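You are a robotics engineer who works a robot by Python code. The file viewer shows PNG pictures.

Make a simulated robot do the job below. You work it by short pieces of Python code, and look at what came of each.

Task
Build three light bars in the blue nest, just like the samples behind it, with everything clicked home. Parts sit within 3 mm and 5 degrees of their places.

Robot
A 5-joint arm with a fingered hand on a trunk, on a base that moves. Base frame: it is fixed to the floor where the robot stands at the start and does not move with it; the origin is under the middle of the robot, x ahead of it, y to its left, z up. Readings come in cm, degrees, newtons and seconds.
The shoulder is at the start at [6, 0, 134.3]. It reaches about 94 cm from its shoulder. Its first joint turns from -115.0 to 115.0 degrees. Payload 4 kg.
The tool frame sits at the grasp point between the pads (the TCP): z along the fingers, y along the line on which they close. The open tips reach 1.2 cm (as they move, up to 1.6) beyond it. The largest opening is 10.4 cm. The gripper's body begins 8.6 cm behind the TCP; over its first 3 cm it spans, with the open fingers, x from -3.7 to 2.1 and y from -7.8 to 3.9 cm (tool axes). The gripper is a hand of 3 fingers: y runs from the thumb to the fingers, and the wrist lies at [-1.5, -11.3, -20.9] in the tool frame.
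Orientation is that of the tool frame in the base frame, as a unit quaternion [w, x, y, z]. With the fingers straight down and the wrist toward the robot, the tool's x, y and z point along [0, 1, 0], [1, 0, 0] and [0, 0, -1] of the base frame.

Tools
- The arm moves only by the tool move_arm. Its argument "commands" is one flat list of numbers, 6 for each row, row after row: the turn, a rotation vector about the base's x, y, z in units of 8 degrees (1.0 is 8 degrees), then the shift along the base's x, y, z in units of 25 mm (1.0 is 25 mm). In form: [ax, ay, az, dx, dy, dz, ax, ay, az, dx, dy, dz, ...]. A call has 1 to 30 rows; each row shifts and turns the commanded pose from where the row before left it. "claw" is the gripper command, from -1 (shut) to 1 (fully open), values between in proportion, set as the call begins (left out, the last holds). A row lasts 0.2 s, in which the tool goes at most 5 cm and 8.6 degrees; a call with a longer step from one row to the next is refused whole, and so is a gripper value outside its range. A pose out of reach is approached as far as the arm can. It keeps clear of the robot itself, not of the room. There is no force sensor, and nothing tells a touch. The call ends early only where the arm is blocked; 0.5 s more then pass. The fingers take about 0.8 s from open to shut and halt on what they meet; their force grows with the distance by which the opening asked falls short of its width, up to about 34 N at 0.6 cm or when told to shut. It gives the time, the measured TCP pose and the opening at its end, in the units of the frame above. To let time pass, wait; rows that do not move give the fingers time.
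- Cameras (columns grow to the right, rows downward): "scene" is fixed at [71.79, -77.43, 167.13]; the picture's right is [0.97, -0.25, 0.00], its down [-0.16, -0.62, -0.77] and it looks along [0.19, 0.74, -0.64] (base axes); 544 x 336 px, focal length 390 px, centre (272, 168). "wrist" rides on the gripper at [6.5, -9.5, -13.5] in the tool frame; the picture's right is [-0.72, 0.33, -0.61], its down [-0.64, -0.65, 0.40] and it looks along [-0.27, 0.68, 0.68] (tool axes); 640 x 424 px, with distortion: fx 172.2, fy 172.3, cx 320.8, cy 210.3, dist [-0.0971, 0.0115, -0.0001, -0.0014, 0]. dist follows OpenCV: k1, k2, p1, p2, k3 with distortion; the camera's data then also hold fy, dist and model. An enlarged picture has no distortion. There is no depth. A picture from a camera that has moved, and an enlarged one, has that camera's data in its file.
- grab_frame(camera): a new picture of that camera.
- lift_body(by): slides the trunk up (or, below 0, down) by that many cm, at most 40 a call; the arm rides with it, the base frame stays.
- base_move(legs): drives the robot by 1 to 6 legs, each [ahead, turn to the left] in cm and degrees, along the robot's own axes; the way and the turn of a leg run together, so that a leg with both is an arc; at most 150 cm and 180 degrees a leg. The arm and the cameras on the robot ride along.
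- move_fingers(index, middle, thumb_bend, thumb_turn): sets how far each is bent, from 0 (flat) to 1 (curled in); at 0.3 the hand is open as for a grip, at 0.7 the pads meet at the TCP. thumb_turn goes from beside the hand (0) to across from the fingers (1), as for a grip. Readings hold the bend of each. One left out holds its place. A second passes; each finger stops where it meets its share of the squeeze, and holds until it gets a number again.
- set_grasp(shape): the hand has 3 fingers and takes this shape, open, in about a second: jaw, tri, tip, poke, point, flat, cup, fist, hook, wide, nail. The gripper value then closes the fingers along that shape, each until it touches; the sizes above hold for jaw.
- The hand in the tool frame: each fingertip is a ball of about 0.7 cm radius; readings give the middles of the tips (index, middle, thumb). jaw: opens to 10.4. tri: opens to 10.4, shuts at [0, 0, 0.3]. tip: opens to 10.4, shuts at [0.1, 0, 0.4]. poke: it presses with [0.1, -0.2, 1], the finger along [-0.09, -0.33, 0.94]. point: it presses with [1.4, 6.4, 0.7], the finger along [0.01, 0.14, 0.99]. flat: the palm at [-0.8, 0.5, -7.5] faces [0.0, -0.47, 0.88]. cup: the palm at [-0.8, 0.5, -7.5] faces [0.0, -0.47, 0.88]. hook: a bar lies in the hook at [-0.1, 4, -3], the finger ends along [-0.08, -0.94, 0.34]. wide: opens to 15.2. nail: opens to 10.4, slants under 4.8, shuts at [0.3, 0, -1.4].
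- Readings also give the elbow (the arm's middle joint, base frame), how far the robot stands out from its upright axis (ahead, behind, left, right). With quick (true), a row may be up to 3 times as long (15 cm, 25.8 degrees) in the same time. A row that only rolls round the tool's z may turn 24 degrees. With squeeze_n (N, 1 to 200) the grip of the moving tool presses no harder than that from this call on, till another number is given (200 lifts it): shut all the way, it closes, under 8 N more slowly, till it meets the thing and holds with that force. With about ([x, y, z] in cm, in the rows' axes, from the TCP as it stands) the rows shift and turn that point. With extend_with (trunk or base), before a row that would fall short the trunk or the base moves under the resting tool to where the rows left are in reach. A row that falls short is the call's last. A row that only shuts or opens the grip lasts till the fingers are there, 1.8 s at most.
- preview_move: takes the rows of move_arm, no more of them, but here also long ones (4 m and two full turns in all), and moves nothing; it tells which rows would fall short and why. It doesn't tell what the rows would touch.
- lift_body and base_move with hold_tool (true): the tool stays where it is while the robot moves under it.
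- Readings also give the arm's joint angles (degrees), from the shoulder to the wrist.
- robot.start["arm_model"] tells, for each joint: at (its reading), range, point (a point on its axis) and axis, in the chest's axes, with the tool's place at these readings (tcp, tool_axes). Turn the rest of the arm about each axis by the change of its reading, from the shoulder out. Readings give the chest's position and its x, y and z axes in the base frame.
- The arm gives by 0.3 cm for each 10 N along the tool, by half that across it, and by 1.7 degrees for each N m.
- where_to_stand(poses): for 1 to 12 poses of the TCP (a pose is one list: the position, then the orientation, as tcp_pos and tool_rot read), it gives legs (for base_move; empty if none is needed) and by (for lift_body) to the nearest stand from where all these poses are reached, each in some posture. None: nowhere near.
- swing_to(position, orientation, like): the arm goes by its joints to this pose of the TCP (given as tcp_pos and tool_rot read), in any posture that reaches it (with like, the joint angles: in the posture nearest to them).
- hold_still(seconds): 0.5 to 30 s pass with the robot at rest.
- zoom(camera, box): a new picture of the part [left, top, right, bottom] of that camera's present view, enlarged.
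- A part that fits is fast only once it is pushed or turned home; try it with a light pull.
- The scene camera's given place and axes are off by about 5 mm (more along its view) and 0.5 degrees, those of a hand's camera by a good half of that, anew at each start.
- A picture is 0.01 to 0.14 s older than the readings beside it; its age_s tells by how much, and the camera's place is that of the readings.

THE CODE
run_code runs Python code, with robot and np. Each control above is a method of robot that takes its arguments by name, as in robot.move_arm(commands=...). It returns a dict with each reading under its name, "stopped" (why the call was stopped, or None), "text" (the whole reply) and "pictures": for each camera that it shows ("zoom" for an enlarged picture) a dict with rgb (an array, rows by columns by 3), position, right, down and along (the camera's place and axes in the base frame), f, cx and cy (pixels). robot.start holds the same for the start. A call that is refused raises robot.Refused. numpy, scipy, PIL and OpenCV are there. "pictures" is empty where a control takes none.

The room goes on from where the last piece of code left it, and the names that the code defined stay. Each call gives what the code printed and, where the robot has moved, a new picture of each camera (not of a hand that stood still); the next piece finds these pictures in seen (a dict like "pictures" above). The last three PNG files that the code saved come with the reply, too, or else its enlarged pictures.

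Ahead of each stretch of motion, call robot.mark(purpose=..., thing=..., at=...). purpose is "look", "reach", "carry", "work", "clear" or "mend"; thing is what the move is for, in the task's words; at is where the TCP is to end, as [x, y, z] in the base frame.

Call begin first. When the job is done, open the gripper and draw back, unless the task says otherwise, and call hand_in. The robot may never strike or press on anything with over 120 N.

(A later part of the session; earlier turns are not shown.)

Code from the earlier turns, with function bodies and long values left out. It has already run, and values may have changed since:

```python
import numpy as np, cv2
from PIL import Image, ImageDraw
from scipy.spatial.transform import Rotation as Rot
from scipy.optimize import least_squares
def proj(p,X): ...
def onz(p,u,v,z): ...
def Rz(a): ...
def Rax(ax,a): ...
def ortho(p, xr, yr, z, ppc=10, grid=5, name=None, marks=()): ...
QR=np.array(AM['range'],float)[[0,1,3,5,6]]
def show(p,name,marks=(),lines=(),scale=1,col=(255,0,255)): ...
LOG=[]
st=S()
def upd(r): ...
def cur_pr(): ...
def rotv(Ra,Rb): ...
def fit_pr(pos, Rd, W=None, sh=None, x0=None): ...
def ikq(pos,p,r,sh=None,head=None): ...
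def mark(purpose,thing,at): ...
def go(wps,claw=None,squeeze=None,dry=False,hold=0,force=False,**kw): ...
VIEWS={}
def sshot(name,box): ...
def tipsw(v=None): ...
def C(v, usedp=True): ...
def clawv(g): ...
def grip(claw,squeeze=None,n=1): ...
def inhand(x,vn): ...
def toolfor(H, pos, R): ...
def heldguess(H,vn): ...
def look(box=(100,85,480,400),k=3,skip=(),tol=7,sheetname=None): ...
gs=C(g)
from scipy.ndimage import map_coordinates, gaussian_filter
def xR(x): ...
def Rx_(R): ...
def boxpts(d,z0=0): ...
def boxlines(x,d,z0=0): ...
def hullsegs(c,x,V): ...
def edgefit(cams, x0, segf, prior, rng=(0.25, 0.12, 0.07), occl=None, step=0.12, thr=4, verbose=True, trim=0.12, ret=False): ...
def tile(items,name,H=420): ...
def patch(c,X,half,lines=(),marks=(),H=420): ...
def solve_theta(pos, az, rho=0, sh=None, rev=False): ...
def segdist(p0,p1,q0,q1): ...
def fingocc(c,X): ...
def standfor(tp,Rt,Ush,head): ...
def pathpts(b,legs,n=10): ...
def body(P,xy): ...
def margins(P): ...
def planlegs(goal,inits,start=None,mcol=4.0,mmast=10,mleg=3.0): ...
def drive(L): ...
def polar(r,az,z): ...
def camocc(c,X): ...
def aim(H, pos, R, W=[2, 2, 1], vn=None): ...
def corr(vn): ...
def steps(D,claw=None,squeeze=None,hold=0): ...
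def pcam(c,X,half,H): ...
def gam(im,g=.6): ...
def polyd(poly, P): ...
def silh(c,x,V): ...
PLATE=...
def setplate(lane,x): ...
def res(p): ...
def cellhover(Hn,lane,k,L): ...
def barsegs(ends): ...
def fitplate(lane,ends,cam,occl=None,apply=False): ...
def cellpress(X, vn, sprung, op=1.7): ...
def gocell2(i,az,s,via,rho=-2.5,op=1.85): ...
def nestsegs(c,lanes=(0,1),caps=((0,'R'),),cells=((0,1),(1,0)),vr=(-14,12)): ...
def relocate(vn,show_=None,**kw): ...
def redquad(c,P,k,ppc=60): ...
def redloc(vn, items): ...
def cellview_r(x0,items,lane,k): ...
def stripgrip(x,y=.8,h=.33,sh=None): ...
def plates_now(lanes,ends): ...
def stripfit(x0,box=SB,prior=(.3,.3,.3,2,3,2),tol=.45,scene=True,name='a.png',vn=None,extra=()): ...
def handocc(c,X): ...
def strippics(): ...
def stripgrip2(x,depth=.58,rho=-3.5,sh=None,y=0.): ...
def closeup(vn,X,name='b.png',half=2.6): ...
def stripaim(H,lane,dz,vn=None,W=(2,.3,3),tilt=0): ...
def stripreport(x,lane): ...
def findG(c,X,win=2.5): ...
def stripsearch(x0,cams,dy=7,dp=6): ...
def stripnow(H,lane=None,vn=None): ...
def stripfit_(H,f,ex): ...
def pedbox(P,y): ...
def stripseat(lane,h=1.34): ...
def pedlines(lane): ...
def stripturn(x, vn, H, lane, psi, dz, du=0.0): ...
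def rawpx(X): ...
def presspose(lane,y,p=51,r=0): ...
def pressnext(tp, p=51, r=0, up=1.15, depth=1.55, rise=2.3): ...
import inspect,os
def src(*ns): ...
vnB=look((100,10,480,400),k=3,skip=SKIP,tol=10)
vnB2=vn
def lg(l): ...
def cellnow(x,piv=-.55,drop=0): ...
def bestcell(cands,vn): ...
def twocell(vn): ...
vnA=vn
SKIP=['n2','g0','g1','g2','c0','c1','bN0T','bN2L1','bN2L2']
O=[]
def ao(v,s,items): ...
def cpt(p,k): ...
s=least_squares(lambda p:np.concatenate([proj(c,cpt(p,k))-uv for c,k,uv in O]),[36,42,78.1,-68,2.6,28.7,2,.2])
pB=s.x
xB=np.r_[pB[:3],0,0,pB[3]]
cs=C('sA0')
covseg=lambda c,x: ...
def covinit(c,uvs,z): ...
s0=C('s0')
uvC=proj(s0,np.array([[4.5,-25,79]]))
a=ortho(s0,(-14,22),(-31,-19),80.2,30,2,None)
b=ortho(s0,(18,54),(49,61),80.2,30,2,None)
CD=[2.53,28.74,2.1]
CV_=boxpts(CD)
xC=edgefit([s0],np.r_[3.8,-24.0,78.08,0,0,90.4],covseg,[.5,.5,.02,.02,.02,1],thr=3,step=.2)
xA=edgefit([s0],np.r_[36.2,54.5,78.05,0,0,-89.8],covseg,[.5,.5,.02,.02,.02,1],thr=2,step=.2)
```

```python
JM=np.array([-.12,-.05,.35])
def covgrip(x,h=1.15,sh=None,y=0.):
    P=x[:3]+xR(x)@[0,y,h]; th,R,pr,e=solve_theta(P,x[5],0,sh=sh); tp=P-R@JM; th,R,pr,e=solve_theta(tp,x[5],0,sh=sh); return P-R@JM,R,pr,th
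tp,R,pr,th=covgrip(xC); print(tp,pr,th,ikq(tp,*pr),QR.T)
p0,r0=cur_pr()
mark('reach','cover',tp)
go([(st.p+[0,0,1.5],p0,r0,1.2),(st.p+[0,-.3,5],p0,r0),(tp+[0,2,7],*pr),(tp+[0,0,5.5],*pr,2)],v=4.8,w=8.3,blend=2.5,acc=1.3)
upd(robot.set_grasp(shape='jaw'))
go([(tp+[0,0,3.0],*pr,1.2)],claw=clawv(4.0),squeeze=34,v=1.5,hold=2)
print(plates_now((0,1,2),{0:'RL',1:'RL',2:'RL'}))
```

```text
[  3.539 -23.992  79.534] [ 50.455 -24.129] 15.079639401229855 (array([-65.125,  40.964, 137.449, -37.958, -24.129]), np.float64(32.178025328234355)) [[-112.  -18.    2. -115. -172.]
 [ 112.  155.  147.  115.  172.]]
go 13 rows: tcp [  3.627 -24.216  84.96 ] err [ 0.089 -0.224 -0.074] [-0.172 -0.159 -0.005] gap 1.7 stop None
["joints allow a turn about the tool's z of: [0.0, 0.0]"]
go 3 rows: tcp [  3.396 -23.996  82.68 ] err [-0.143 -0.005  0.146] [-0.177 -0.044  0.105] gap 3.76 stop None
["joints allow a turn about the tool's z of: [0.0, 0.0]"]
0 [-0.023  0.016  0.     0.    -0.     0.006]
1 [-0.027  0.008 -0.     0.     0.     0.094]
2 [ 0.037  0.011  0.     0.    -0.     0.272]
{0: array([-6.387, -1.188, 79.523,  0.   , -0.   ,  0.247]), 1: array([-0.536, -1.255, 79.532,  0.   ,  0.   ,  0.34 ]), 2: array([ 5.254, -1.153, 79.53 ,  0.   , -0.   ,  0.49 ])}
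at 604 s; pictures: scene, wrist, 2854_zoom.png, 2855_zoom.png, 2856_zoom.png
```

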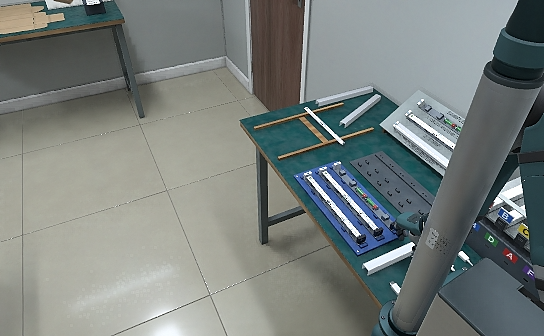

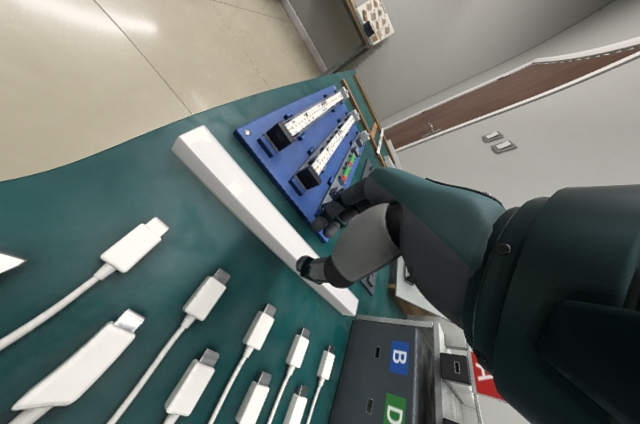

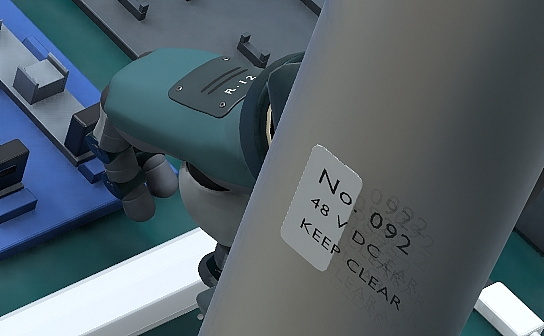

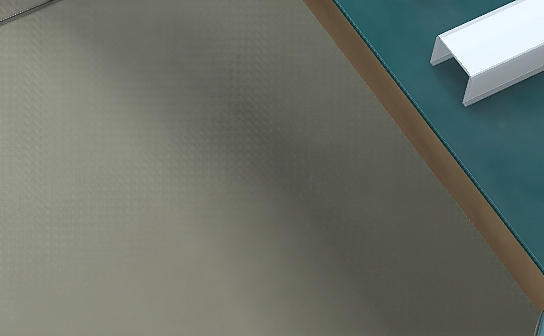

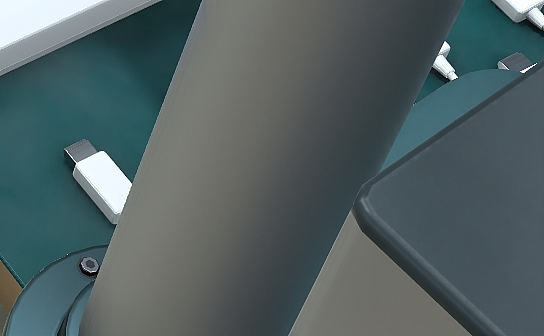

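```python
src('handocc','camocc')
def covseg(c,x):
    out=[]
    for a,b in hullsegs(c,x,boxpts(CD)):
        if a[2]<.01 and b[2]<.01 and abs(a[1]-b[1])<.01: continue
        out.append((a,b))
    return out
CB=(100,60,440,380)
def covfit(x0,prior=(.3,.3,.3,1,3,1),scene=True,vn=None,extra=(),name='a.png',rng=(.25,.12,.07),half=2.8,thr=2.5,occl=None):
    if vn is None:
        vn=look(CB,k=4,skip=SKIP,tol=10)
        if scene:
            xg=x0(vn) if callable(x0) else x0; uv=proj(gs,xg[:3]+np.array([[0,17,0],[0,-17,0],[0,17,2],[0,-17,2]])@xR(xg).T); l,t=uv.min(0)-10; r,b=uv.max(0)+10
            sshot('s'+vn,[int(l),int(t),int(max(r,l+91)),int(max(b,t+57))])
    x=x0(vn) if callable(x0) else np.array(x0,float); cw=C(vn); cams=[cw]
    if scene: cs=C('s'+vn); cs['tp']=cw['tp']; cs['tR']=cw['tR']; cams.append(cs)
    oc=occl or (lambda c,X: handocc(c,X) or (c['cam']=='scene' and camocc(c,X)))
    x,ob=edgefit(cams,x,covseg,prior,rng=rng,occl=oc,step=.12,thr=thr,ret=True)
    ims=[]
    for c in cams:
        for yy in(13.6,-13.6):
            X=x[:3]+xR(x)@[0,yy,.9]; q=pcam(c,X,half,440); im=gam(show(q,None,[],boxlines(x,CD)+list(extra)),.9); d=ImageDraw.Draw(im)
            for o in ob:
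                if o[0] is c:
                    for u in o[3]:
                        w=(u-[c['cx'],c['cy']])*q['f']/c['f']+[q['cx'],q['cy']]; d.ellipse([w[0]-1,w[1]-1,w[0]+1,w[1]+1],fill=(255,255,0))
            ims.append(im)
    tile(ims,name,440)
    print('tips in cover axes',((tipsw(cw)-x[:3])@xR(x)).round(2).tolist(),'gap',st.gap); return x,vn
SKIP=['n2','g0','g1','g2','c0','c1','bN0T','bN1T','bN2T','bS1A','bS2A']
x,vn=covfit(xC,prior=(.2,.2,.05,.05,.05,.5),scene=False); print(x-xC)
```

```text
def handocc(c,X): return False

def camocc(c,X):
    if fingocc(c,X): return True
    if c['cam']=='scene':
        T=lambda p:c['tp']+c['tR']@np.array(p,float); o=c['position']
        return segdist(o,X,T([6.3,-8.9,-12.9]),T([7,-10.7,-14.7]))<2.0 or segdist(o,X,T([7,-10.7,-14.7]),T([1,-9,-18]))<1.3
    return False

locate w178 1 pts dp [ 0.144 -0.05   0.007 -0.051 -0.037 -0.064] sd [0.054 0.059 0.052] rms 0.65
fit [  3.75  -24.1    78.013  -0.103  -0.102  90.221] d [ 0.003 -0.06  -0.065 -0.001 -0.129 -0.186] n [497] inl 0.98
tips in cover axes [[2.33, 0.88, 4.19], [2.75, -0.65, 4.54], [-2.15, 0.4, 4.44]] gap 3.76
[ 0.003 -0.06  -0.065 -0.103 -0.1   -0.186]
at 604 s; pictures: a.png
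```

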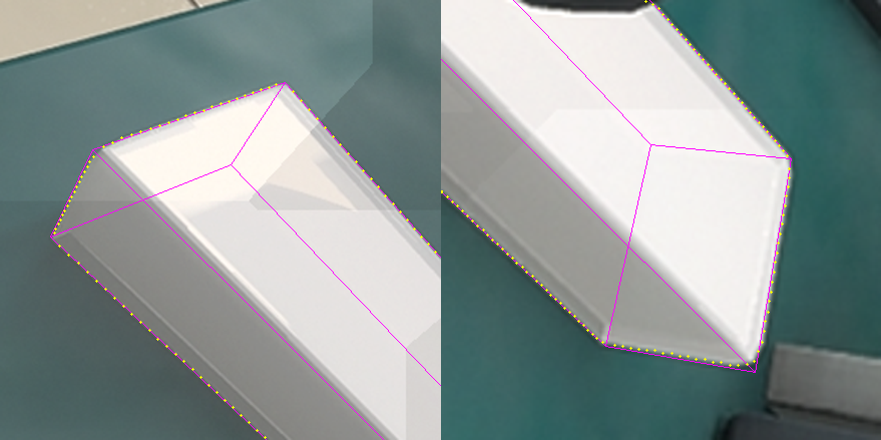

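```python
xC2=x.copy(); xC2[3:5]=0
tp,R,pr,th=covgrip(xC2); d=tp-C(vn)['tp']; print(d)
steps([(d[0]*.5,d[1]*.5,d[2]*.3),(d[0]*.5,d[1]*.5,d[2]*.35),(0,0,d[2]*.22),(0,0,d[2]*.13)],hold=1)
print(((tipsw()+corr(vn)-x[:3])@xR(x)).round(2).tolist())
grip(-1,20)
Hn=(R.T@(xC2[:3]-tp),R.T@xR(xC2))
mark('carry','cover',st.p+[0,0,4])
steps([(0,0,.4),(0,0,.8),(0,0,1.3),(0,0,1.3)],hold=1)
x,vn=covfit(lambda v: heldguess(Hn,v),prior=(.3,.3,.3,3,2,2),scene=False,rng=(.4,.2,.1,.07)); H=inhand(x,vn); print(H[0],Hn[0],rotv(H[1],Hn[1]))
```

```text
[ 0.172 -0.092 -3.139]
steps: tcp [  3.692 -23.943  79.51 ] moved [ 0.296  0.053 -3.17 ] asked [ 0.172 -0.092 -3.139] gap 3.87 None t 604.9
[[2.88, 0.51, 0.88], [2.86, -1.11, 1.33], [-2.69, -0.05, 1.2]]
grip: tcp [  3.672 -23.939  79.5  ] gap 1.95 tips [[0.57, 1.6, 0.38], [-1.09, 1.71, 0.34], [-0.04, -1.94, 0.3]] None t 606.3
steps: tcp [  3.692 -23.892  83.24 ] moved [0.02  0.047 3.74 ] asked [0.  0.  3.8] gap 1.9 None t 607.5
locate w179 0 pts dp [ 0.1    0.102 -0.013  0.038  0.13  -0.036] sd [0.06 0.06 0.06] rms None
fit [  3.777 -24.198  81.816  -0.733   1.148  90.784] d [-0.023 -0.151  0.019 -1.081  0.324  0.805] n [482] inl 0.95
tips in cover axes [[1.79, 0.62, 0.95], [1.87, -0.98, 1.43], [-1.76, 0.1, 1.13]] gap 1.9
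[ 0.194 -0.201  1.437] [ 0.177 -0.05   1.461] [ 0.836  0.322 -1.058]
at 608 s; pictures: scene, wrist, a.png
```

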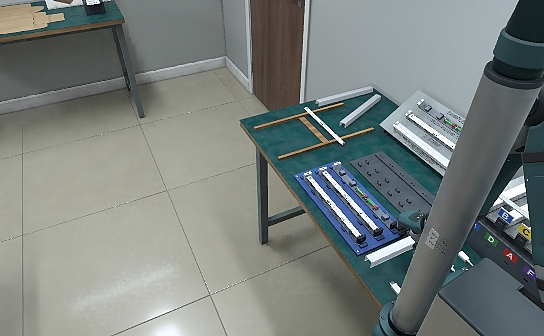

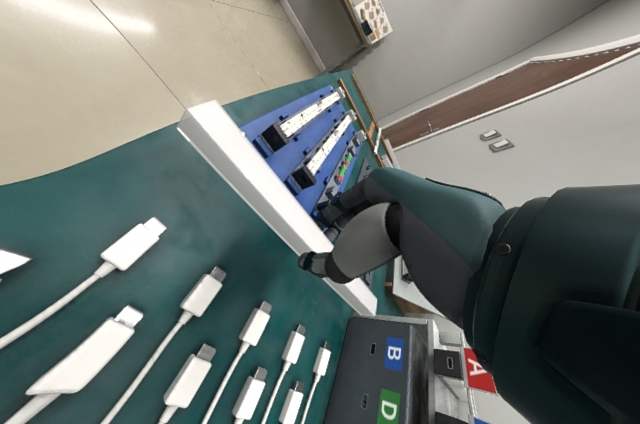

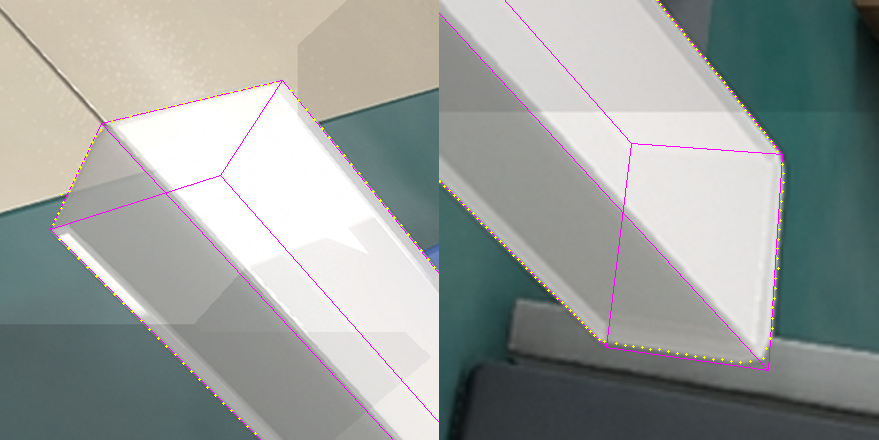

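```python
def covseat(lane): P=PLATE[lane]; return P[:3]+xR(P)@[0,0,0.]
for l,xx in plates_now((0,1),{0:'RL',1:'RL'}).items(): print(xx)
tp,Rt=toolfor(H,covseat(0),Rz(PLATE[0][5])); b,sh=standfor(tp,Rt,-46,84); pr,e=fit_pr(tp,Rt,sh=sh); print(tp,b,sh,pr,ikq(tp,*pr,sh=sh,head=84))
dv=b[1]-st.base[1]; L=planlegs(b,[[(-25,75-st.base[2]),(dv*.6,41),(dv*.5,-24)],[(-28,55),(34,51),(dv*.65,-18)]],mcol=min(4.3,margins(st.base[None])[0][0]-.3),mmast=9)
P=pathpts(st.base,L,6); rel_=Rz(-st.base[2])@(np.r_[st.p[:2]-st.base[:2],0]); print(body(P,rel_[:2]).round(0).tolist())
```

```text
0 [-0.022  0.016  0.     0.    -0.     0.008]
1 [-0.028  0.007 -0.     0.     0.     0.09 ]
[-6.386 -1.188 79.523  0.    -0.     0.248]
[-0.537 -1.256 79.532  0.     0.     0.336]
[-6.188 -1.014 80.964] [-46.627   7.092  84.   ] [-46.    13.06 112.29] [ 49.369 -23.862] (array([103.412,  38.528, 138.21 , -37.369, -23.862]), np.float64(31.766227678212758))
legs [[-26.63, 62.99], [31.71, 45.98], [57.69, -31.19]] cost 8.3 margins [np.float64(4.3), np.float64(8.7), np.float64(24.5)]
[[4.0, -24.0], [-8.0, -22.0], [-21.0, -22.0], [-33.0, -25.0], [-44.0, -29.0], [-54.0, -36.0], [-63.0, -44.0], [-66.0, -43.0], [-69.0, -42.0], [-72.0, -42.0], [-76.0, -42.0], [-79.0, -43.0], [-82.0, -44.0], [-85.0, -31.0], [-87.0, -18.0], [-87.0, -4.0], [-87.0, 9.0], [-85.0, 22.0], [-82.0, 35.0]]
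at 608 s; pictures: 2890_zoom.png, 2891_zoom.png, 2892_zoom.png
```

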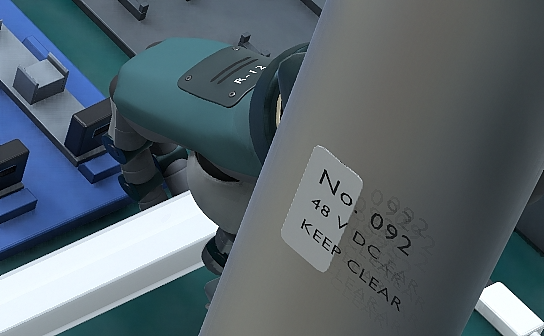

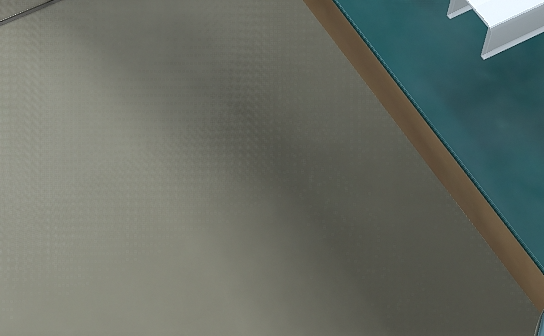

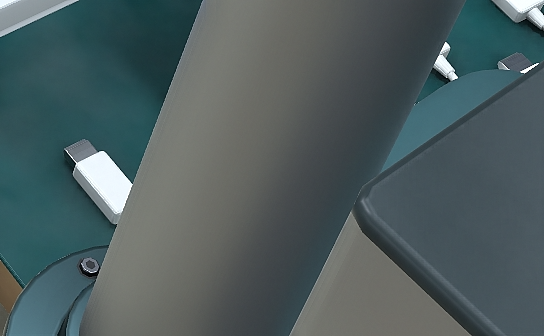

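```python
b,sh=standfor(tp,Rt,-47,84); pr,e=fit_pr(tp,Rt,sh=sh)
dv=b[1]-st.base[1]; L=planlegs(b,[[(-25,75-st.base[2]),(dv*.6,41),(dv*.5,-24)]],mcol=min(4.3,margins(st.base[None])[0][0]-.3),mmast=9)
mark('carry','cover',tp)
a0=np.degrees(np.arctan2(*(st.p-st.sh)[1::-1]))
go([(polar(45,a0+1,88),*pr)],v=3,acc=1.2)
drive(L)
setplate(0,plates_now((0,),{0:'RL'})[0])
def covaim(H,lane,dz,vn=None,W=(2,1,3),off=(0,0)): return aim(H,covseat(lane)+[off[0],off[1],dz],Rz(PLATE[lane][5]),W=list(W),vn=vn)
t,pr=covaim(H,0,3.3)
r=np.linalg.norm((t-st.sh)[:2]); a=np.degrees(np.arctan2(*(t-st.sh)[1::-1]))
go([(polar(45,60,88),*pr),(polar(r+.5,a+14,87.5),*pr),(t+[0,0,1.8],*pr,2.5),(t,*pr,1.2)],cyl=True,v=4.8,w=8.3,blend=2,acc=1.1,hold=1)
def covreport(x,lane):
    P=PLATE[lane]; s=covseat(lane)
    for yy in(14.37,0,-14.37): print('  y',yy,((x[:3]+xR(x)@[0,yy,0]-s)@xR(P)-[0,yy,0]).round(2),end='')
    print('  yaw,pitch,roll',(Rot.from_matrix(xR(P).T@xR(x)).as_euler('ZXY',degrees=True)).round(2))
def capl(lane):
    P=PLATE[lane]; R=xR(P); return [[P[:3]+R@[-1.2,s*14.425,2.25],P[:3]+R@[1.2,s*14.425,2.25]] for s in(-1,1)]+pedlines(lane)
SKIP=['c0','c1','n2','g1','g2','bS1A','bS2A','bN0T','bN1T','bN2T']
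x,vn=covfit(lambda v: heldguess(H,v),prior=(.2,.2,.2,2,2,2),extra=capl(0),rng=(.3,.15,.1,.07)); covreport(x,0); H2=inhand(x,vn); print(H2[0]-H[0],rotv(H2[1],H[1]))
```

```text
legs [[-26.71, 63.04], [33.55, 47.33], [56.52, -32.6]] cost 8.3 margins [np.float64(4.3), np.float64(8.6), np.float64(24.9)]
go 4 rows: tcp [  3.907 -20.866  88.14 ] err [-0.013 -0.071  0.14 ] [ 0.24  -0.254  0.158] gap 1.9 stop None
["joints allow a turn about the tool's z of: [0.0, 0.0]"]
drive: base [-48.853   6.391  84.63 ] err [-1.223 -1.052  0.63 ] sh [-48.226  12.222 112.324] t 617.0 None []
0 [-0.02   0.016  0.     0.    -0.     0.01 ]
aim [-6.239 -1.021 84.27 ] [ 48.555 -21.944] turn left [ 0.941 -1.172  0.341]
go 33 rows: tcp [-6.153 -1.15  84.26 ] err [ 0.086 -0.129 -0.01 ] [-0.004  0.105 -0.047] gap 1.91 stop None
["joints allow a turn about the tool's z of: [0.0, 0.0]"]
locate w180 2 pts dp [-0.041  0.008  0.012  0.006 -0.042  0.075] sd [0.019 0.026 0.028] rms 0.14
fit [-6.078 -1.147 82.812  0.941 -3.954 -0.37 ] d [ 0.145  0.068 -0.001 -0.026 -2.912 -0.894] n [483, 337] inl 0.90
tips in cover axes [[1.62, 0.58, 0.76], [1.63, -0.98, 1.31], [-1.78, 0.15, 1.17]] gap 1.91
  y 14.37 [0.45 0.04 3.53]  y 0 [0.31 0.04 3.29]  y -14.37 [0.16 0.04 3.05]  yaw,pitch,roll [-0.59  0.95 -3.95]
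[ 0.068  0.144 -0.011] [-2.603 -0.042  1.584]
at 624 s; pictures: scene, wrist, a.png
```

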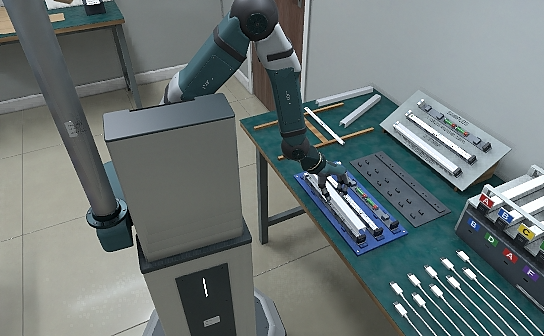

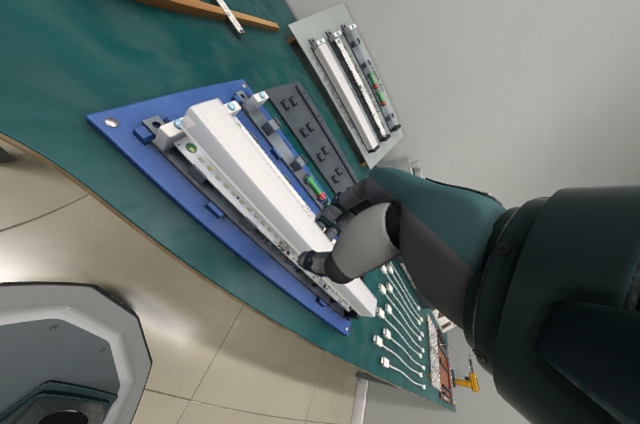

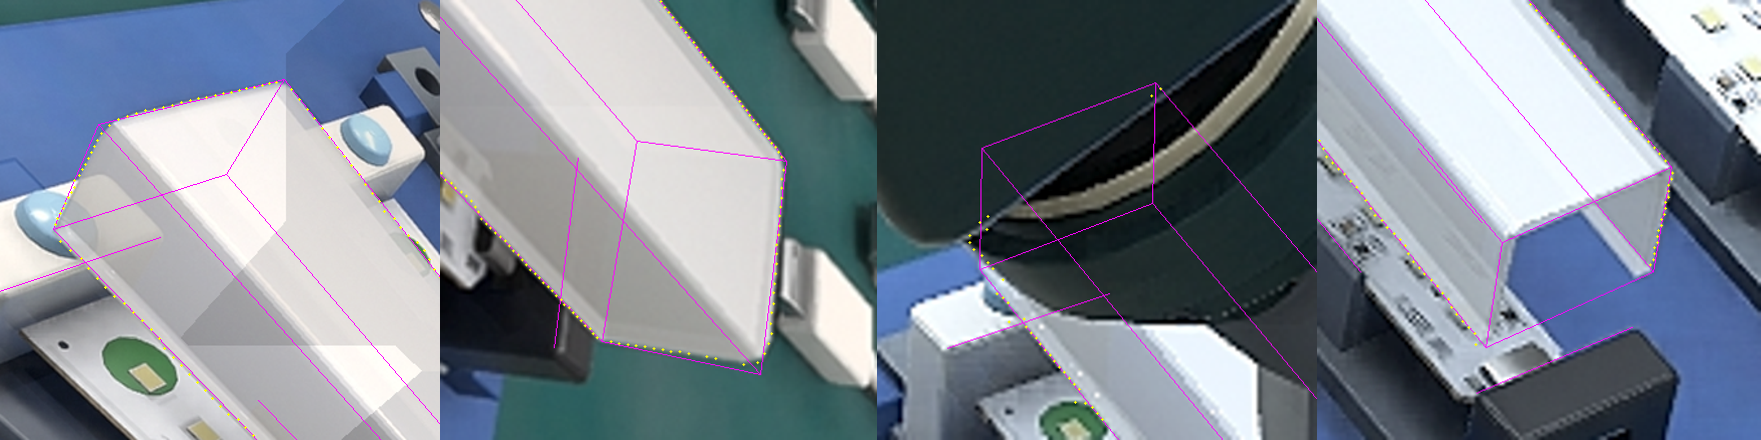

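```python
def covV(D,ch):
    w,l,h=D[0]/2,D[1]/2,D[2]
    return np.array([[sx*a,sy*l,z] for sy in(-1,1) for sx in(-1,1) for a,z in((w,0),(w,h-ch),(w-ch*.3,h-ch*.3),(w-ch,h))])
CH=[.12]
def covseg(c,x,D=None,ch=None):
    D=CD if D is None else D; V=covV(D,CH[0] if ch is None else ch); out=[]
    for a,b in hullsegs(c,x,V):
        if a[2]<.01 and b[2]<.01 and abs(a[1]-b[1])<.01: continue
        out.append((a,b))
    return out
# calibrate size on cover B and C lying on the bench
def collect(c,x,rg=.12,thr=2.5,occl=None):
    _,ob=edgefit([c],x,covseg,[1e-3]*6,rng=(rg,),occl=occl,step=.1,thr=thr,verbose=False,ret=True); return ob[0]
def silres(c,x,D,ch,Q):
    return polyd(silh(c,x,covV(D,ch)),Q)
sets=[('B',C(vnB+'c')),('B',C(vnB2+'c')),('B',C(vnA+'c')),('B',s0),('C',C('w178')),('C',s0),('A',s0),('A',C(vnA+'c'))]
X0={'A':xA.copy(),'B':xB.copy(),'C':xC2.copy()}
for it in range(2):
    OB=[(k,c,collect(c,X0[k],occl=(lambda c,X:fingocc(c,X)) if c['cam']=='wrist' else None)) for k,c in sets]
    def unp(p): return {k:np.r_[p[4+4*i:7+4*i],0,0,p[7+4*i]] for i,k in enumerate('ABC')}
    def res(p):
        XX=unp(p); r=[]
        for j,(k,c,o) in enumerate(OB):
            xx=XX[k].copy(); dpj=p[16+3*j:19+3*j]; xx[:3]+=dpj; r.append(silres(c,xx,p[:3],p[3],o[3])/o[4]); r.append(dpj/.05*5)
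        return np.concatenate(r)
    p0=np.r_[CD,CH[0],np.ravel([np.r_[X0[k][:3],X0[k][5]] for k in 'ABC']),np.zeros(3*len(sets))]
    s=least_squares(res,p0,loss='cauchy',f_scale=1.5); print(s.x[:16]); X0=unp(s.x); CD=list(s.x[:3]); CH[0]=s.x[3]
```

```text
[  2.631  28.554   2.165   0.334  36.168  54.494  78.15  -89.927  35.407  41.45   78.169 -66.588   3.698 -24.085  78.093  90.304]
[  2.682  28.484   2.151   0.433  36.202  54.509  78.173 -89.922  35.449  41.425  78.166 -66.623   3.781 -24.083  78.148  90.345]
at 624 s; pictures: none, as the robot has not moved
```

```python
CD=[2.53,28.74,2.1]; CH[0]=.1
def plane(c,O_,ex,ez,xr,zr,ppc=160,g=.5):
    xs=np.arange(xr[0],xr[1],1/ppc); zs=np.arange(zr[1],zr[0],-1/ppc); X,Z=np.meshgrid(xs,zs); P=O_+X[...,None]*ex+Z[...,None]*ez
    uv=proj(c,P).astype(np.float32); im=Image.fromarray(cv2.remap(c['rgb'],uv[...,0],uv[...,1],cv2.INTER_CUBIC)); d=ImageDraw.Draw(im,'RGBA')
    for a in np.arange(np.ceil(xr[0]/g)*g,xr[1],g): u=(a-xr[0])*ppc; d.line([u,0,u,im.height],fill=(255,255,0,70)); d.text((u+1,1),'%g'%a,fill=(255,255,0,255))
    for a in np.arange(np.ceil(zr[0]/g)*g,zr[1],g): v=(zr[1]-a)*ppc; d.line([0,v,im.width,v],fill=(255,255,0,70)); d.text((1,v),'%g'%a,fill=(255,255,0,255))
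    return im
RB_=Rz(pB[3]); O_=pB[:3]+RB_@[0,-pB[5]/2,0]
ims=[plane(C(v),O_,RB_[:,0],RB_[:,2],(-1.7,1.7),(-.4,2.6)) for v in(vnB+'c',vnB2+'c')]
RC_=xR(xC); ims.append(plane(s0,xC[:3]+RC_@[0,14.37,0],-RC_[:,0],RC_[:,2],(-1.7,1.7),(-.4,2.6)))
tile(ims,'a.png',480)
```

```text
at 624 s; pictures: a.png
```

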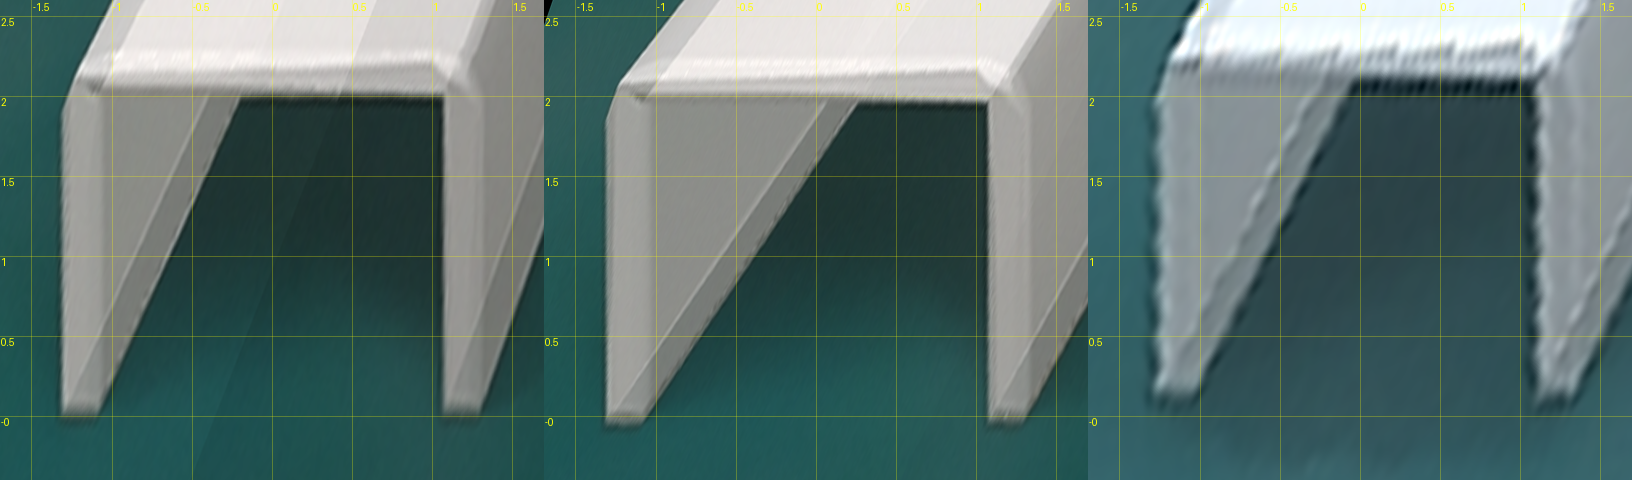

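```python
CD=[2.6,28.65,2.15]; CH[0]=.26
X0={'A':xA.copy(),'B':xB.copy(),'C':xC2.copy()}
for it in range(2):
    OB=[(k,c,collect(c,X0[k],occl=(lambda c,X:fingocc(c,X)) if c['cam']=='wrist' else None)) for k,c in sets]
    def res(p):
        XX=unp(p); r=[(p[[0,2,3]]-[2.6,2.15,.26])/.001]
        for j,(k,c,o) in enumerate(OB):
            xx=XX[k].copy(); dpj=p[16+3*j:19+3*j]; xx[:3]+=dpj; r.append(silres(c,xx,p[:3],p[3],o[3])/o[4]); r.append(dpj/.05)
        r.append((p[[6,10,14]]-78.1)/.005)
        return np.concatenate(r)
    p0=np.r_[CD,CH[0],np.ravel([np.r_[X0[k][:3],X0[k][5]] for k in 'ABC']),np.zeros(3*len(sets))]
    s=least_squares(res,p0,loss='soft_l1',f_scale=1.5); print(s.x[:16],np.abs(s.x[16:]).max()); X0=unp(s.x); CD=[2.6,s.x[1],2.15]
xA,xB=X0['A'],X0['B']
x1,_=covfit(heldguess(H,'w179'),vn='w179',scene=False,prior=(.2,.2,.2,2,2,2),rng=(.2,.1,.07)); H1=inhand(x1,'w179')
x2,_=covfit(heldguess(H1,vn),vn=vn,scene=False,prior=(.2,.2,.2,2,2,2),rng=(.2,.1,.07)); H2=inhand(x2,vn); covreport(x2,0); print(H2[0]-H1[0],rotv(H2[1],H1[1]))
def armocc(c,X):
    if camocc(c,X): return True
    if c['cam']=='scene':
        T=lambda p:c['tp']+c['tR']@np.array(p,float); o=c['position']
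        return segdist(o,X,T([-.5,-1,-7]),T([-1.5,-11.3,-20.9]))<4.3
    return False
x,_=covfit(x2,vn=vn,prior=(.2,.2,.2,2,2,2),extra=capl(0),rng=(.15,.1,.07),occl=armocc); covreport(x,0)
```

```text
[  2.601  28.592   2.151   0.26   36.155  54.5    78.101 -89.924  35.358  41.379  78.102 -66.587   3.721 -24.073  78.1    90.284] 0.12869449119606766
[  2.601  28.595   2.15    0.26   36.158  54.504  78.1   -89.923  35.358  41.378  78.102 -66.588   3.729 -24.063  78.1    90.346] 0.1338171736342951
fit [  3.751 -24.191  81.88   -0.07    0.832  90.952] d [-0.026  0.007  0.064  0.621  0.227  0.162] n [471] inl 0.97
tips in cover axes [[1.8, 0.59, 0.87], [1.88, -1.0, 1.35], [-1.75, 0.08, 1.08]] gap 1.91
fit [-6.11  -1.131 82.871  1.159 -1.365 -0.136] d [ 0.108  0.059 -0.007 -0.036  0.301 -0.798] n [473] inl 0.92
tips in cover axes [[1.62, 0.56, 0.77], [1.6, -1.0, 1.33], [-1.8, 0.14, 1.03]] gap 1.91
  y 14.37 [0.37 0.05 3.64]  y 0 [0.27 0.06 3.35]  y -14.37 [0.18 0.06 3.06]  yaw,pitch,roll [-0.37  1.16 -1.36]
[ 0.06   0.107 -0.004] [ 0.488 -0.067  0.698]
fit [-6.102 -1.128 82.86   1.211 -2.005 -0.177] d [ 0.008  0.003 -0.012  0.052 -0.639 -0.047] n [313, 258] inl 0.96
tips in cover axes [[1.62, 0.56, 0.76], [1.61, -1.0, 1.32], [-1.79, 0.14, 1.07]] gap 1.91
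  y 14.37 [0.38 0.05 3.64]  y 0 [0.28 0.06 3.34]  y -14.37 [0.18 0.06 3.03]  yaw,pitch,roll [-0.41  1.21 -2.  ]
at 624 s; pictures: a.png
```

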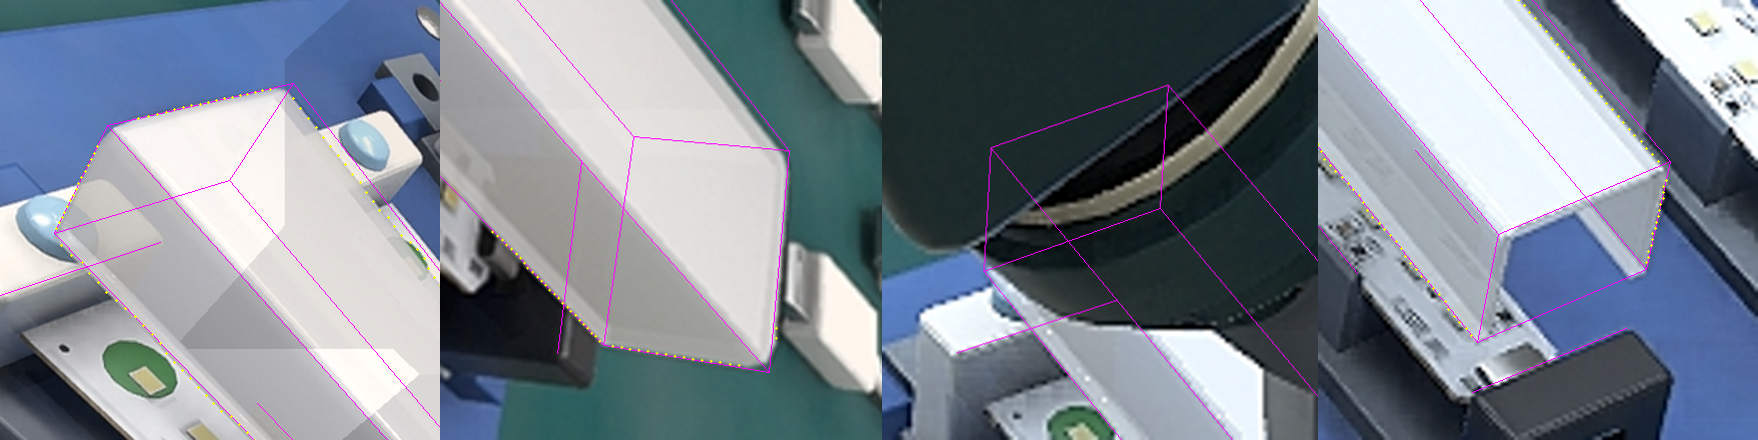

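```python
H=inhand(x,vn)
mark('work','cover',st.p+[-.28,0,-3.3])
t,pr=covaim(H,0,2.7,vn=vn,W=(.3,1,3))
go([(t,*pr)],v=.8,w=2,acc=.4,hold=1)
def covnow(H,lane,prior=(.15,.15,.15,1.5,1.5,1.5),rng=(.2,.1,.07)):
    x,vn=covfit(lambda v: heldguess(H,v),prior=prior,extra=capl(lane),rng=rng,occl=armocc); covreport(x,lane); H2=inhand(x,vn); print('dH',H2[0]-H[0],rotv(H2[1],H[1])); return x,vn,H2
x,vn,H=covnow(H,0)
```

```text
aim [-6.308 -1.113 83.622] [ 50.627 -22.576] turn left [ 1.406 -0.039  0.011]
go 2 rows: tcp [-6.351 -1.018 83.47 ] err [ 0.037  0.195 -0.152] [ 0.191 -0.127 -0.093] gap 1.91 stop None
["joints allow a turn about the tool's z of: [0.0, 0.0]"]
locate w181 2 pts dp [-0.03   0.046 -0.043  0.025 -0.04   0.068] sd [0.018 0.026 0.028] rms 0.14
fit [-6.427 -1.137 82.132  1.439  0.685 -0.79 ] d [-0.016  0.015  0.004 -0.086  0.825 -0.783] n [317, 253] inl 0.91
tips in cover axes [[1.62, 0.57, 0.78], [1.62, -0.99, 1.34], [-1.79, 0.09, 1.04]] gap 1.91
  y 14.37 [0.22 0.04 2.97]  y 0 [-0.04  0.05  2.61]  y -14.37 [-0.31  0.06  2.25]  yaw,pitch,roll [-1.05  1.43  0.7 ]
dH [ 0.014 -0.017 -0.007] [ 0.99  -0.091  0.56 ]
at 625 s; pictures: scene, wrist, a.png
```

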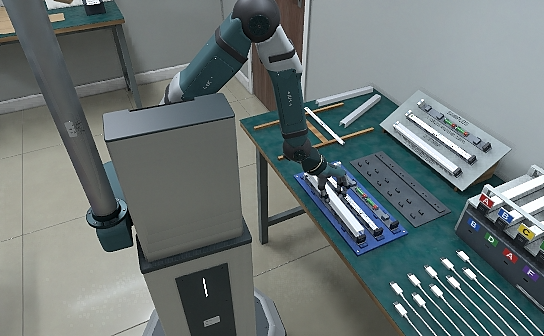

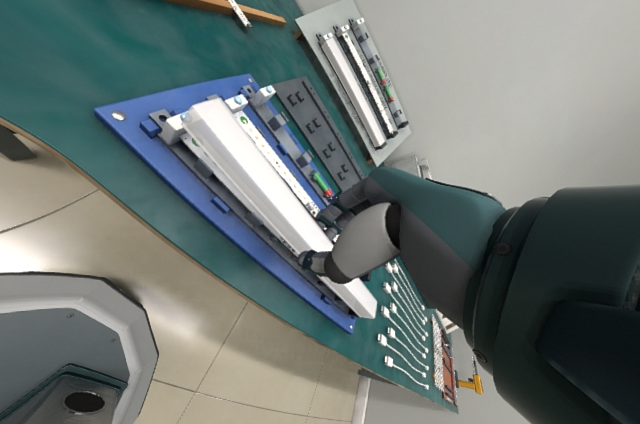

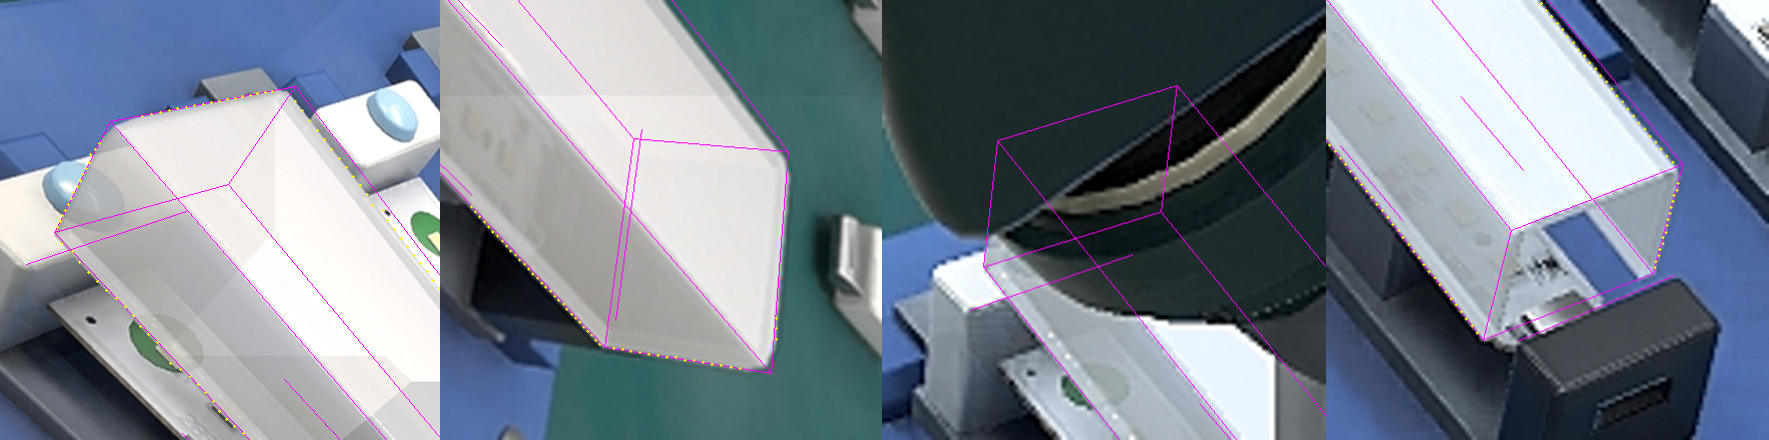

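```python
def samepatch(vns,X,half=1.6,Hh=400):
    c0=C(vns[-1]); out=[]
    for v in vns:
        cv=C(v); Xv=cv['tp']+cv['tR']@(c0['tR'].T@(X-c0['tp'])); xv=heldguess(H,v); out.append(gam(patch(cv,Xv,half,boxlines(xv,CD),H=Hh),.9))
    return out
tile(samepatch(['w179','w180','w181'],x[:3]+xR(x)@[-.5,14.3,1],2.0,500),'a.png',500)
tile(samepatch(['w179','w180','w181'],x[:3]+xR(x)@[-.5,-14.3,1],2.0,500),'b.png',500)
for v in['w179','w180','w181']: print(VIEWS[v]['tips'].tolist())
```

```text
[[0.57, 1.6, 0.38], [-1.09, 1.71, 0.34], [-0.04, -1.94, 0.3]]
[[0.61, 1.54, 0.49], [-1.04, 1.53, 0.37], [0.11, -1.87, 0.31]]
[[0.61, 1.54, 0.49], [-1.04, 1.53, 0.37], [0.11, -1.87, 0.31]]
at 625 s; pictures: a.png, b.png
```

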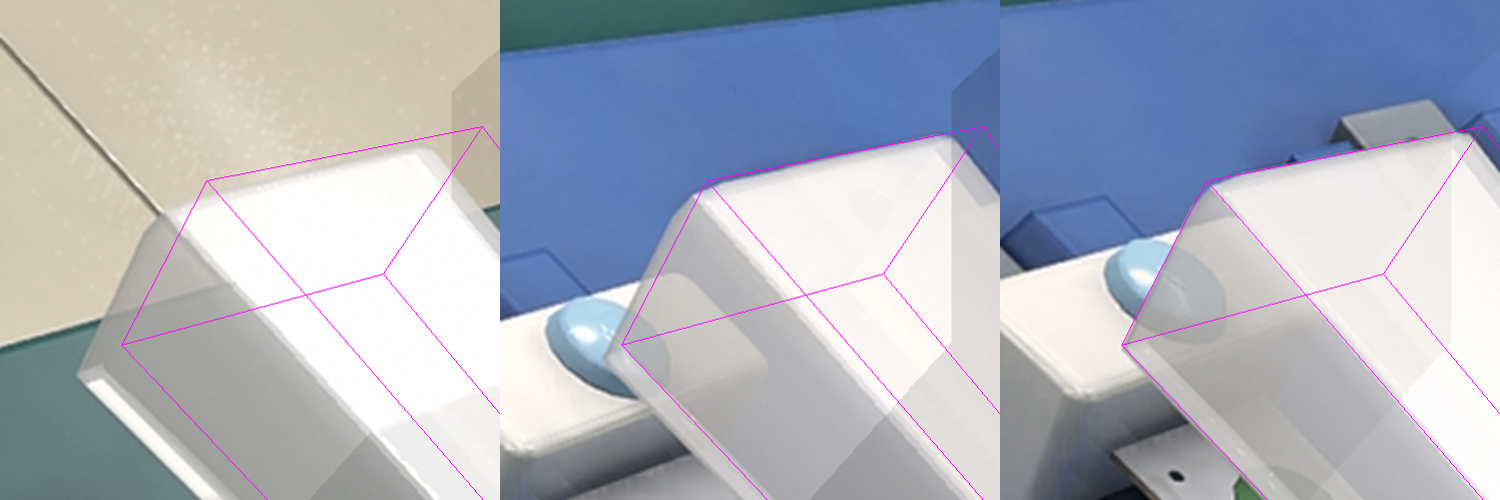

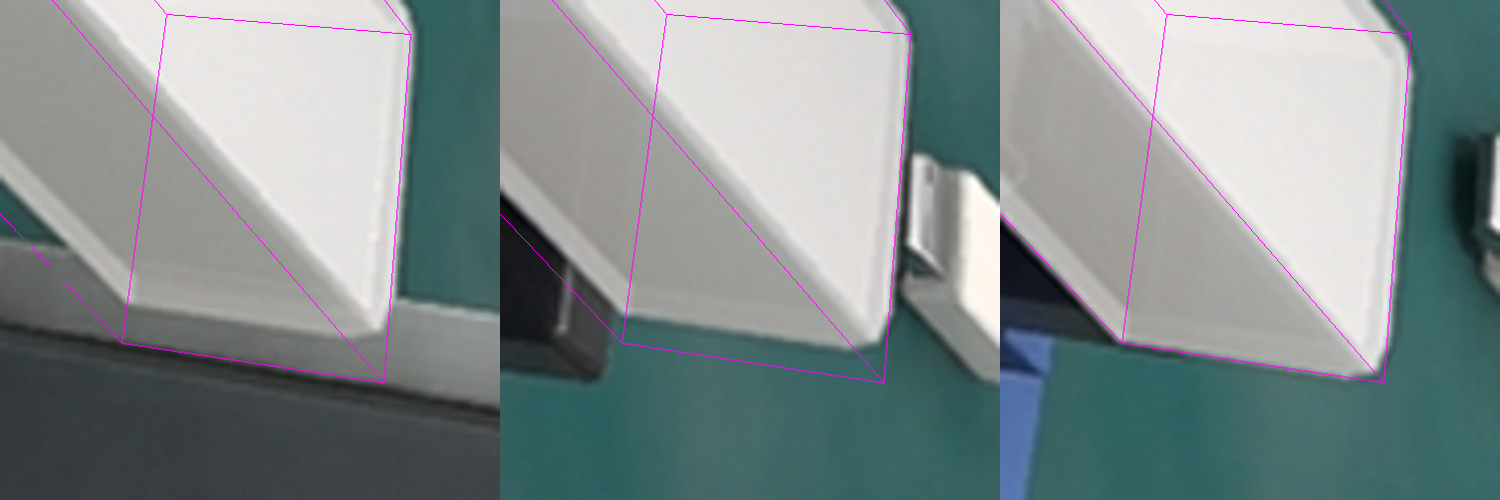

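```python
t,pr=covaim(H,0,2.5,vn=vn,W=(.3,1,3))
go([(t,*pr)],claw=-1,squeeze=34,v=.5,w=1,acc=.4,hold=2)
x,vn,H=covnow(H,0)
```

```text
aim [-6.312 -1.106 83.419] [ 49.613 -23.48 ] turn left [ 0.454 -0.013  0.004]
go 2 rows: tcp [-6.318 -1.056 83.44 ] err [ 0.009 -0.012  0.079] [-0.163  0.254 -0.052] gap 1.62 stop None
["joints allow a turn about the tool's z of: [0.0, 0.0]"]
locate w182 1 pts dp [-0.037  0.032 -0.012 -0.04   0.024  0.003] sd [0.036 0.054 0.043] rms 0.19
fit [-6.966 -1.742 82.648  3.445 12.667  3.088] d [-0.616 -0.546  0.544  3.124 12.448  2.837] n [179, 204] inl 0.62
tips in cover axes [[2.21, 0.88, 0.74], [2.01, -0.52, 1.31], [-1.19, 0.8, 0.16]] gap 1.62
  y 14.37 [-1.19 -0.6   4.07]  y 0 [-0.58 -0.55  3.12]  y -14.37 [ 0.03 -0.51  2.18]  yaw,pitch,roll [ 2.44  3.76 12.59]
dH [-0.661 -0.618 -0.393] [11.238  3.363 -5.93 ]
at 626 s; pictures: scene, wrist, a.png
```

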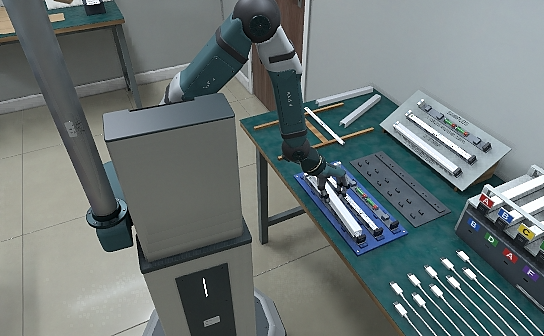

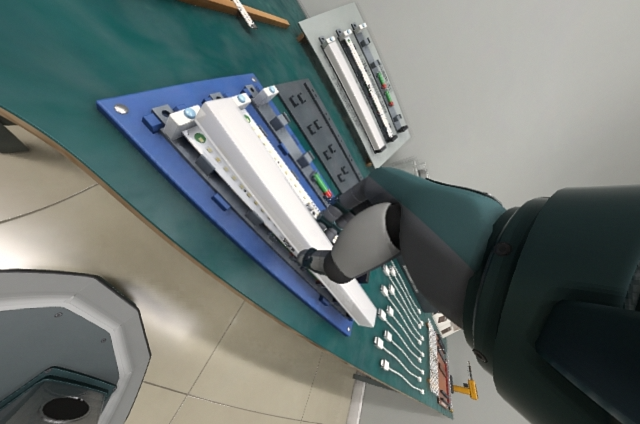

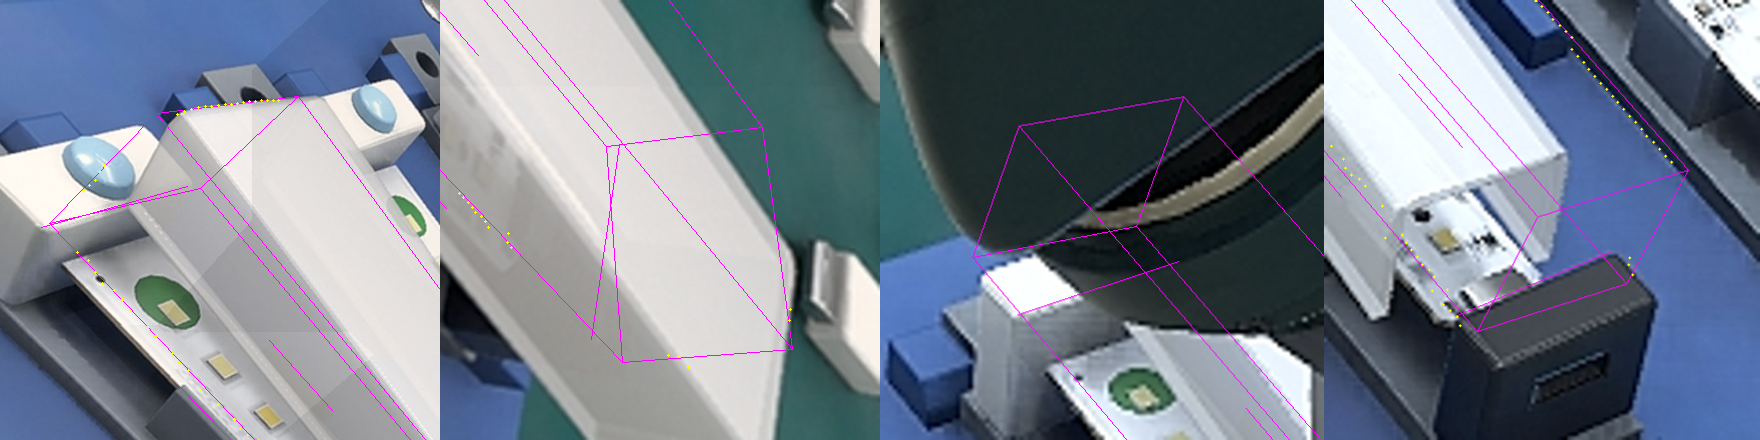

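```python
H=inhand(covfit(heldguess(H2,'w181'),vn='w181',prior=(.2,.2,.2,2,2,2),rng=(.3,.15,.1,.07),occl=armocc)[0],'w181'); Hc181=H
def covsearch(x0,cams,dy=8,dp=4):
    R0_=xR(x0); piv=x0[:3]+R0_@[0,0,1.1]; best=None
    G=[np.linalg.norm(np.stack(np.gradient(gaussian_filter(c['rgb'].astype(np.float32),(2,2,0)),axis=(0,1)),-1),axis=(2,3)) for c in cams]
    for a in np.arange(-dy,dy+.1,.35):
        for b in np.arange(-dp,dp+.1,.5):
            R=R0_@Rz(a)@Rax([1,0,0],b); y=np.r_[piv-R@[0,0,1.1],Rx_(R)]; s=0
            for c,g in zip(cams,G):
                for p,q in covseg(c,y):
                    n=max(2,int(np.linalg.norm(q-p)/.4)); w=1 if abs(p[1]-q[1])>1 else 4
                    uv=proj(c,y[:3]+(p+np.linspace(.05,.95,n)[:,None]*(q-p))@R.T); s+=w*np.minimum(map_coordinates(g,[uv[:,1],uv[:,0]],order=1,cval=0),12).sum()
            if best is None or s>best[0]: best=(s,a,b,y)
    print('search',best[1:3]); return best[3]
xg=covsearch(heldguess(H,vn),[C(vn),C('s'+vn)])
x,_=covfit(xg,vn=vn,prior=(.2,.2,.2,2,2,2),extra=capl(0),rng=(.25,.15,.1,.07),occl=armocc); covreport(x,0); H=inhand(x,vn); print(H[0]-Hc181[0],rotv(H[1],Hc181[1]),st.tips.tolist(),st.r['bend'])
```

```text
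fit [-6.428 -1.137 82.132  1.44   0.746 -0.789] d [-0.01   0.018 -0.008 -0.038  0.247 -0.834] n [317, 253] inl 0.91
tips in cover axes [[1.62, 0.57, 0.79], [1.62, -0.99, 1.34], [-1.79, 0.09, 1.03]] gap 1.62
search (np.float64(-4.850000000000003), np.float64(-0.5))
fit [-6.333 -1.208 82.097 -0.208 -0.942 -4.428] d [ 0.019 -0.001 -0.007 -0.043 -1.253  0.144] n [344, 258] inl 0.96
tips in cover axes [[1.62, 0.56, 0.82], [1.73, -0.88, 1.32], [-1.79, 0.04, 1.04]] gap 1.62
  y 14.37 [ 1.22 -0.07  2.53]  y 0 [ 0.05 -0.02  2.57]  y -14.37 [-1.12  0.03  2.62]  yaw,pitch,roll [-4.68 -0.17 -0.95]
[-0.009  0.018  0.01 ] [ 0.065 -0.591  4.852] [[0.45, 1.58, 0.47], [-1.07, 1.56, 0.36], [0.21, -1.86, 0.32]] [0.63, 0.64, 0.61, 1.0]
at 626 s; pictures: a.png
```

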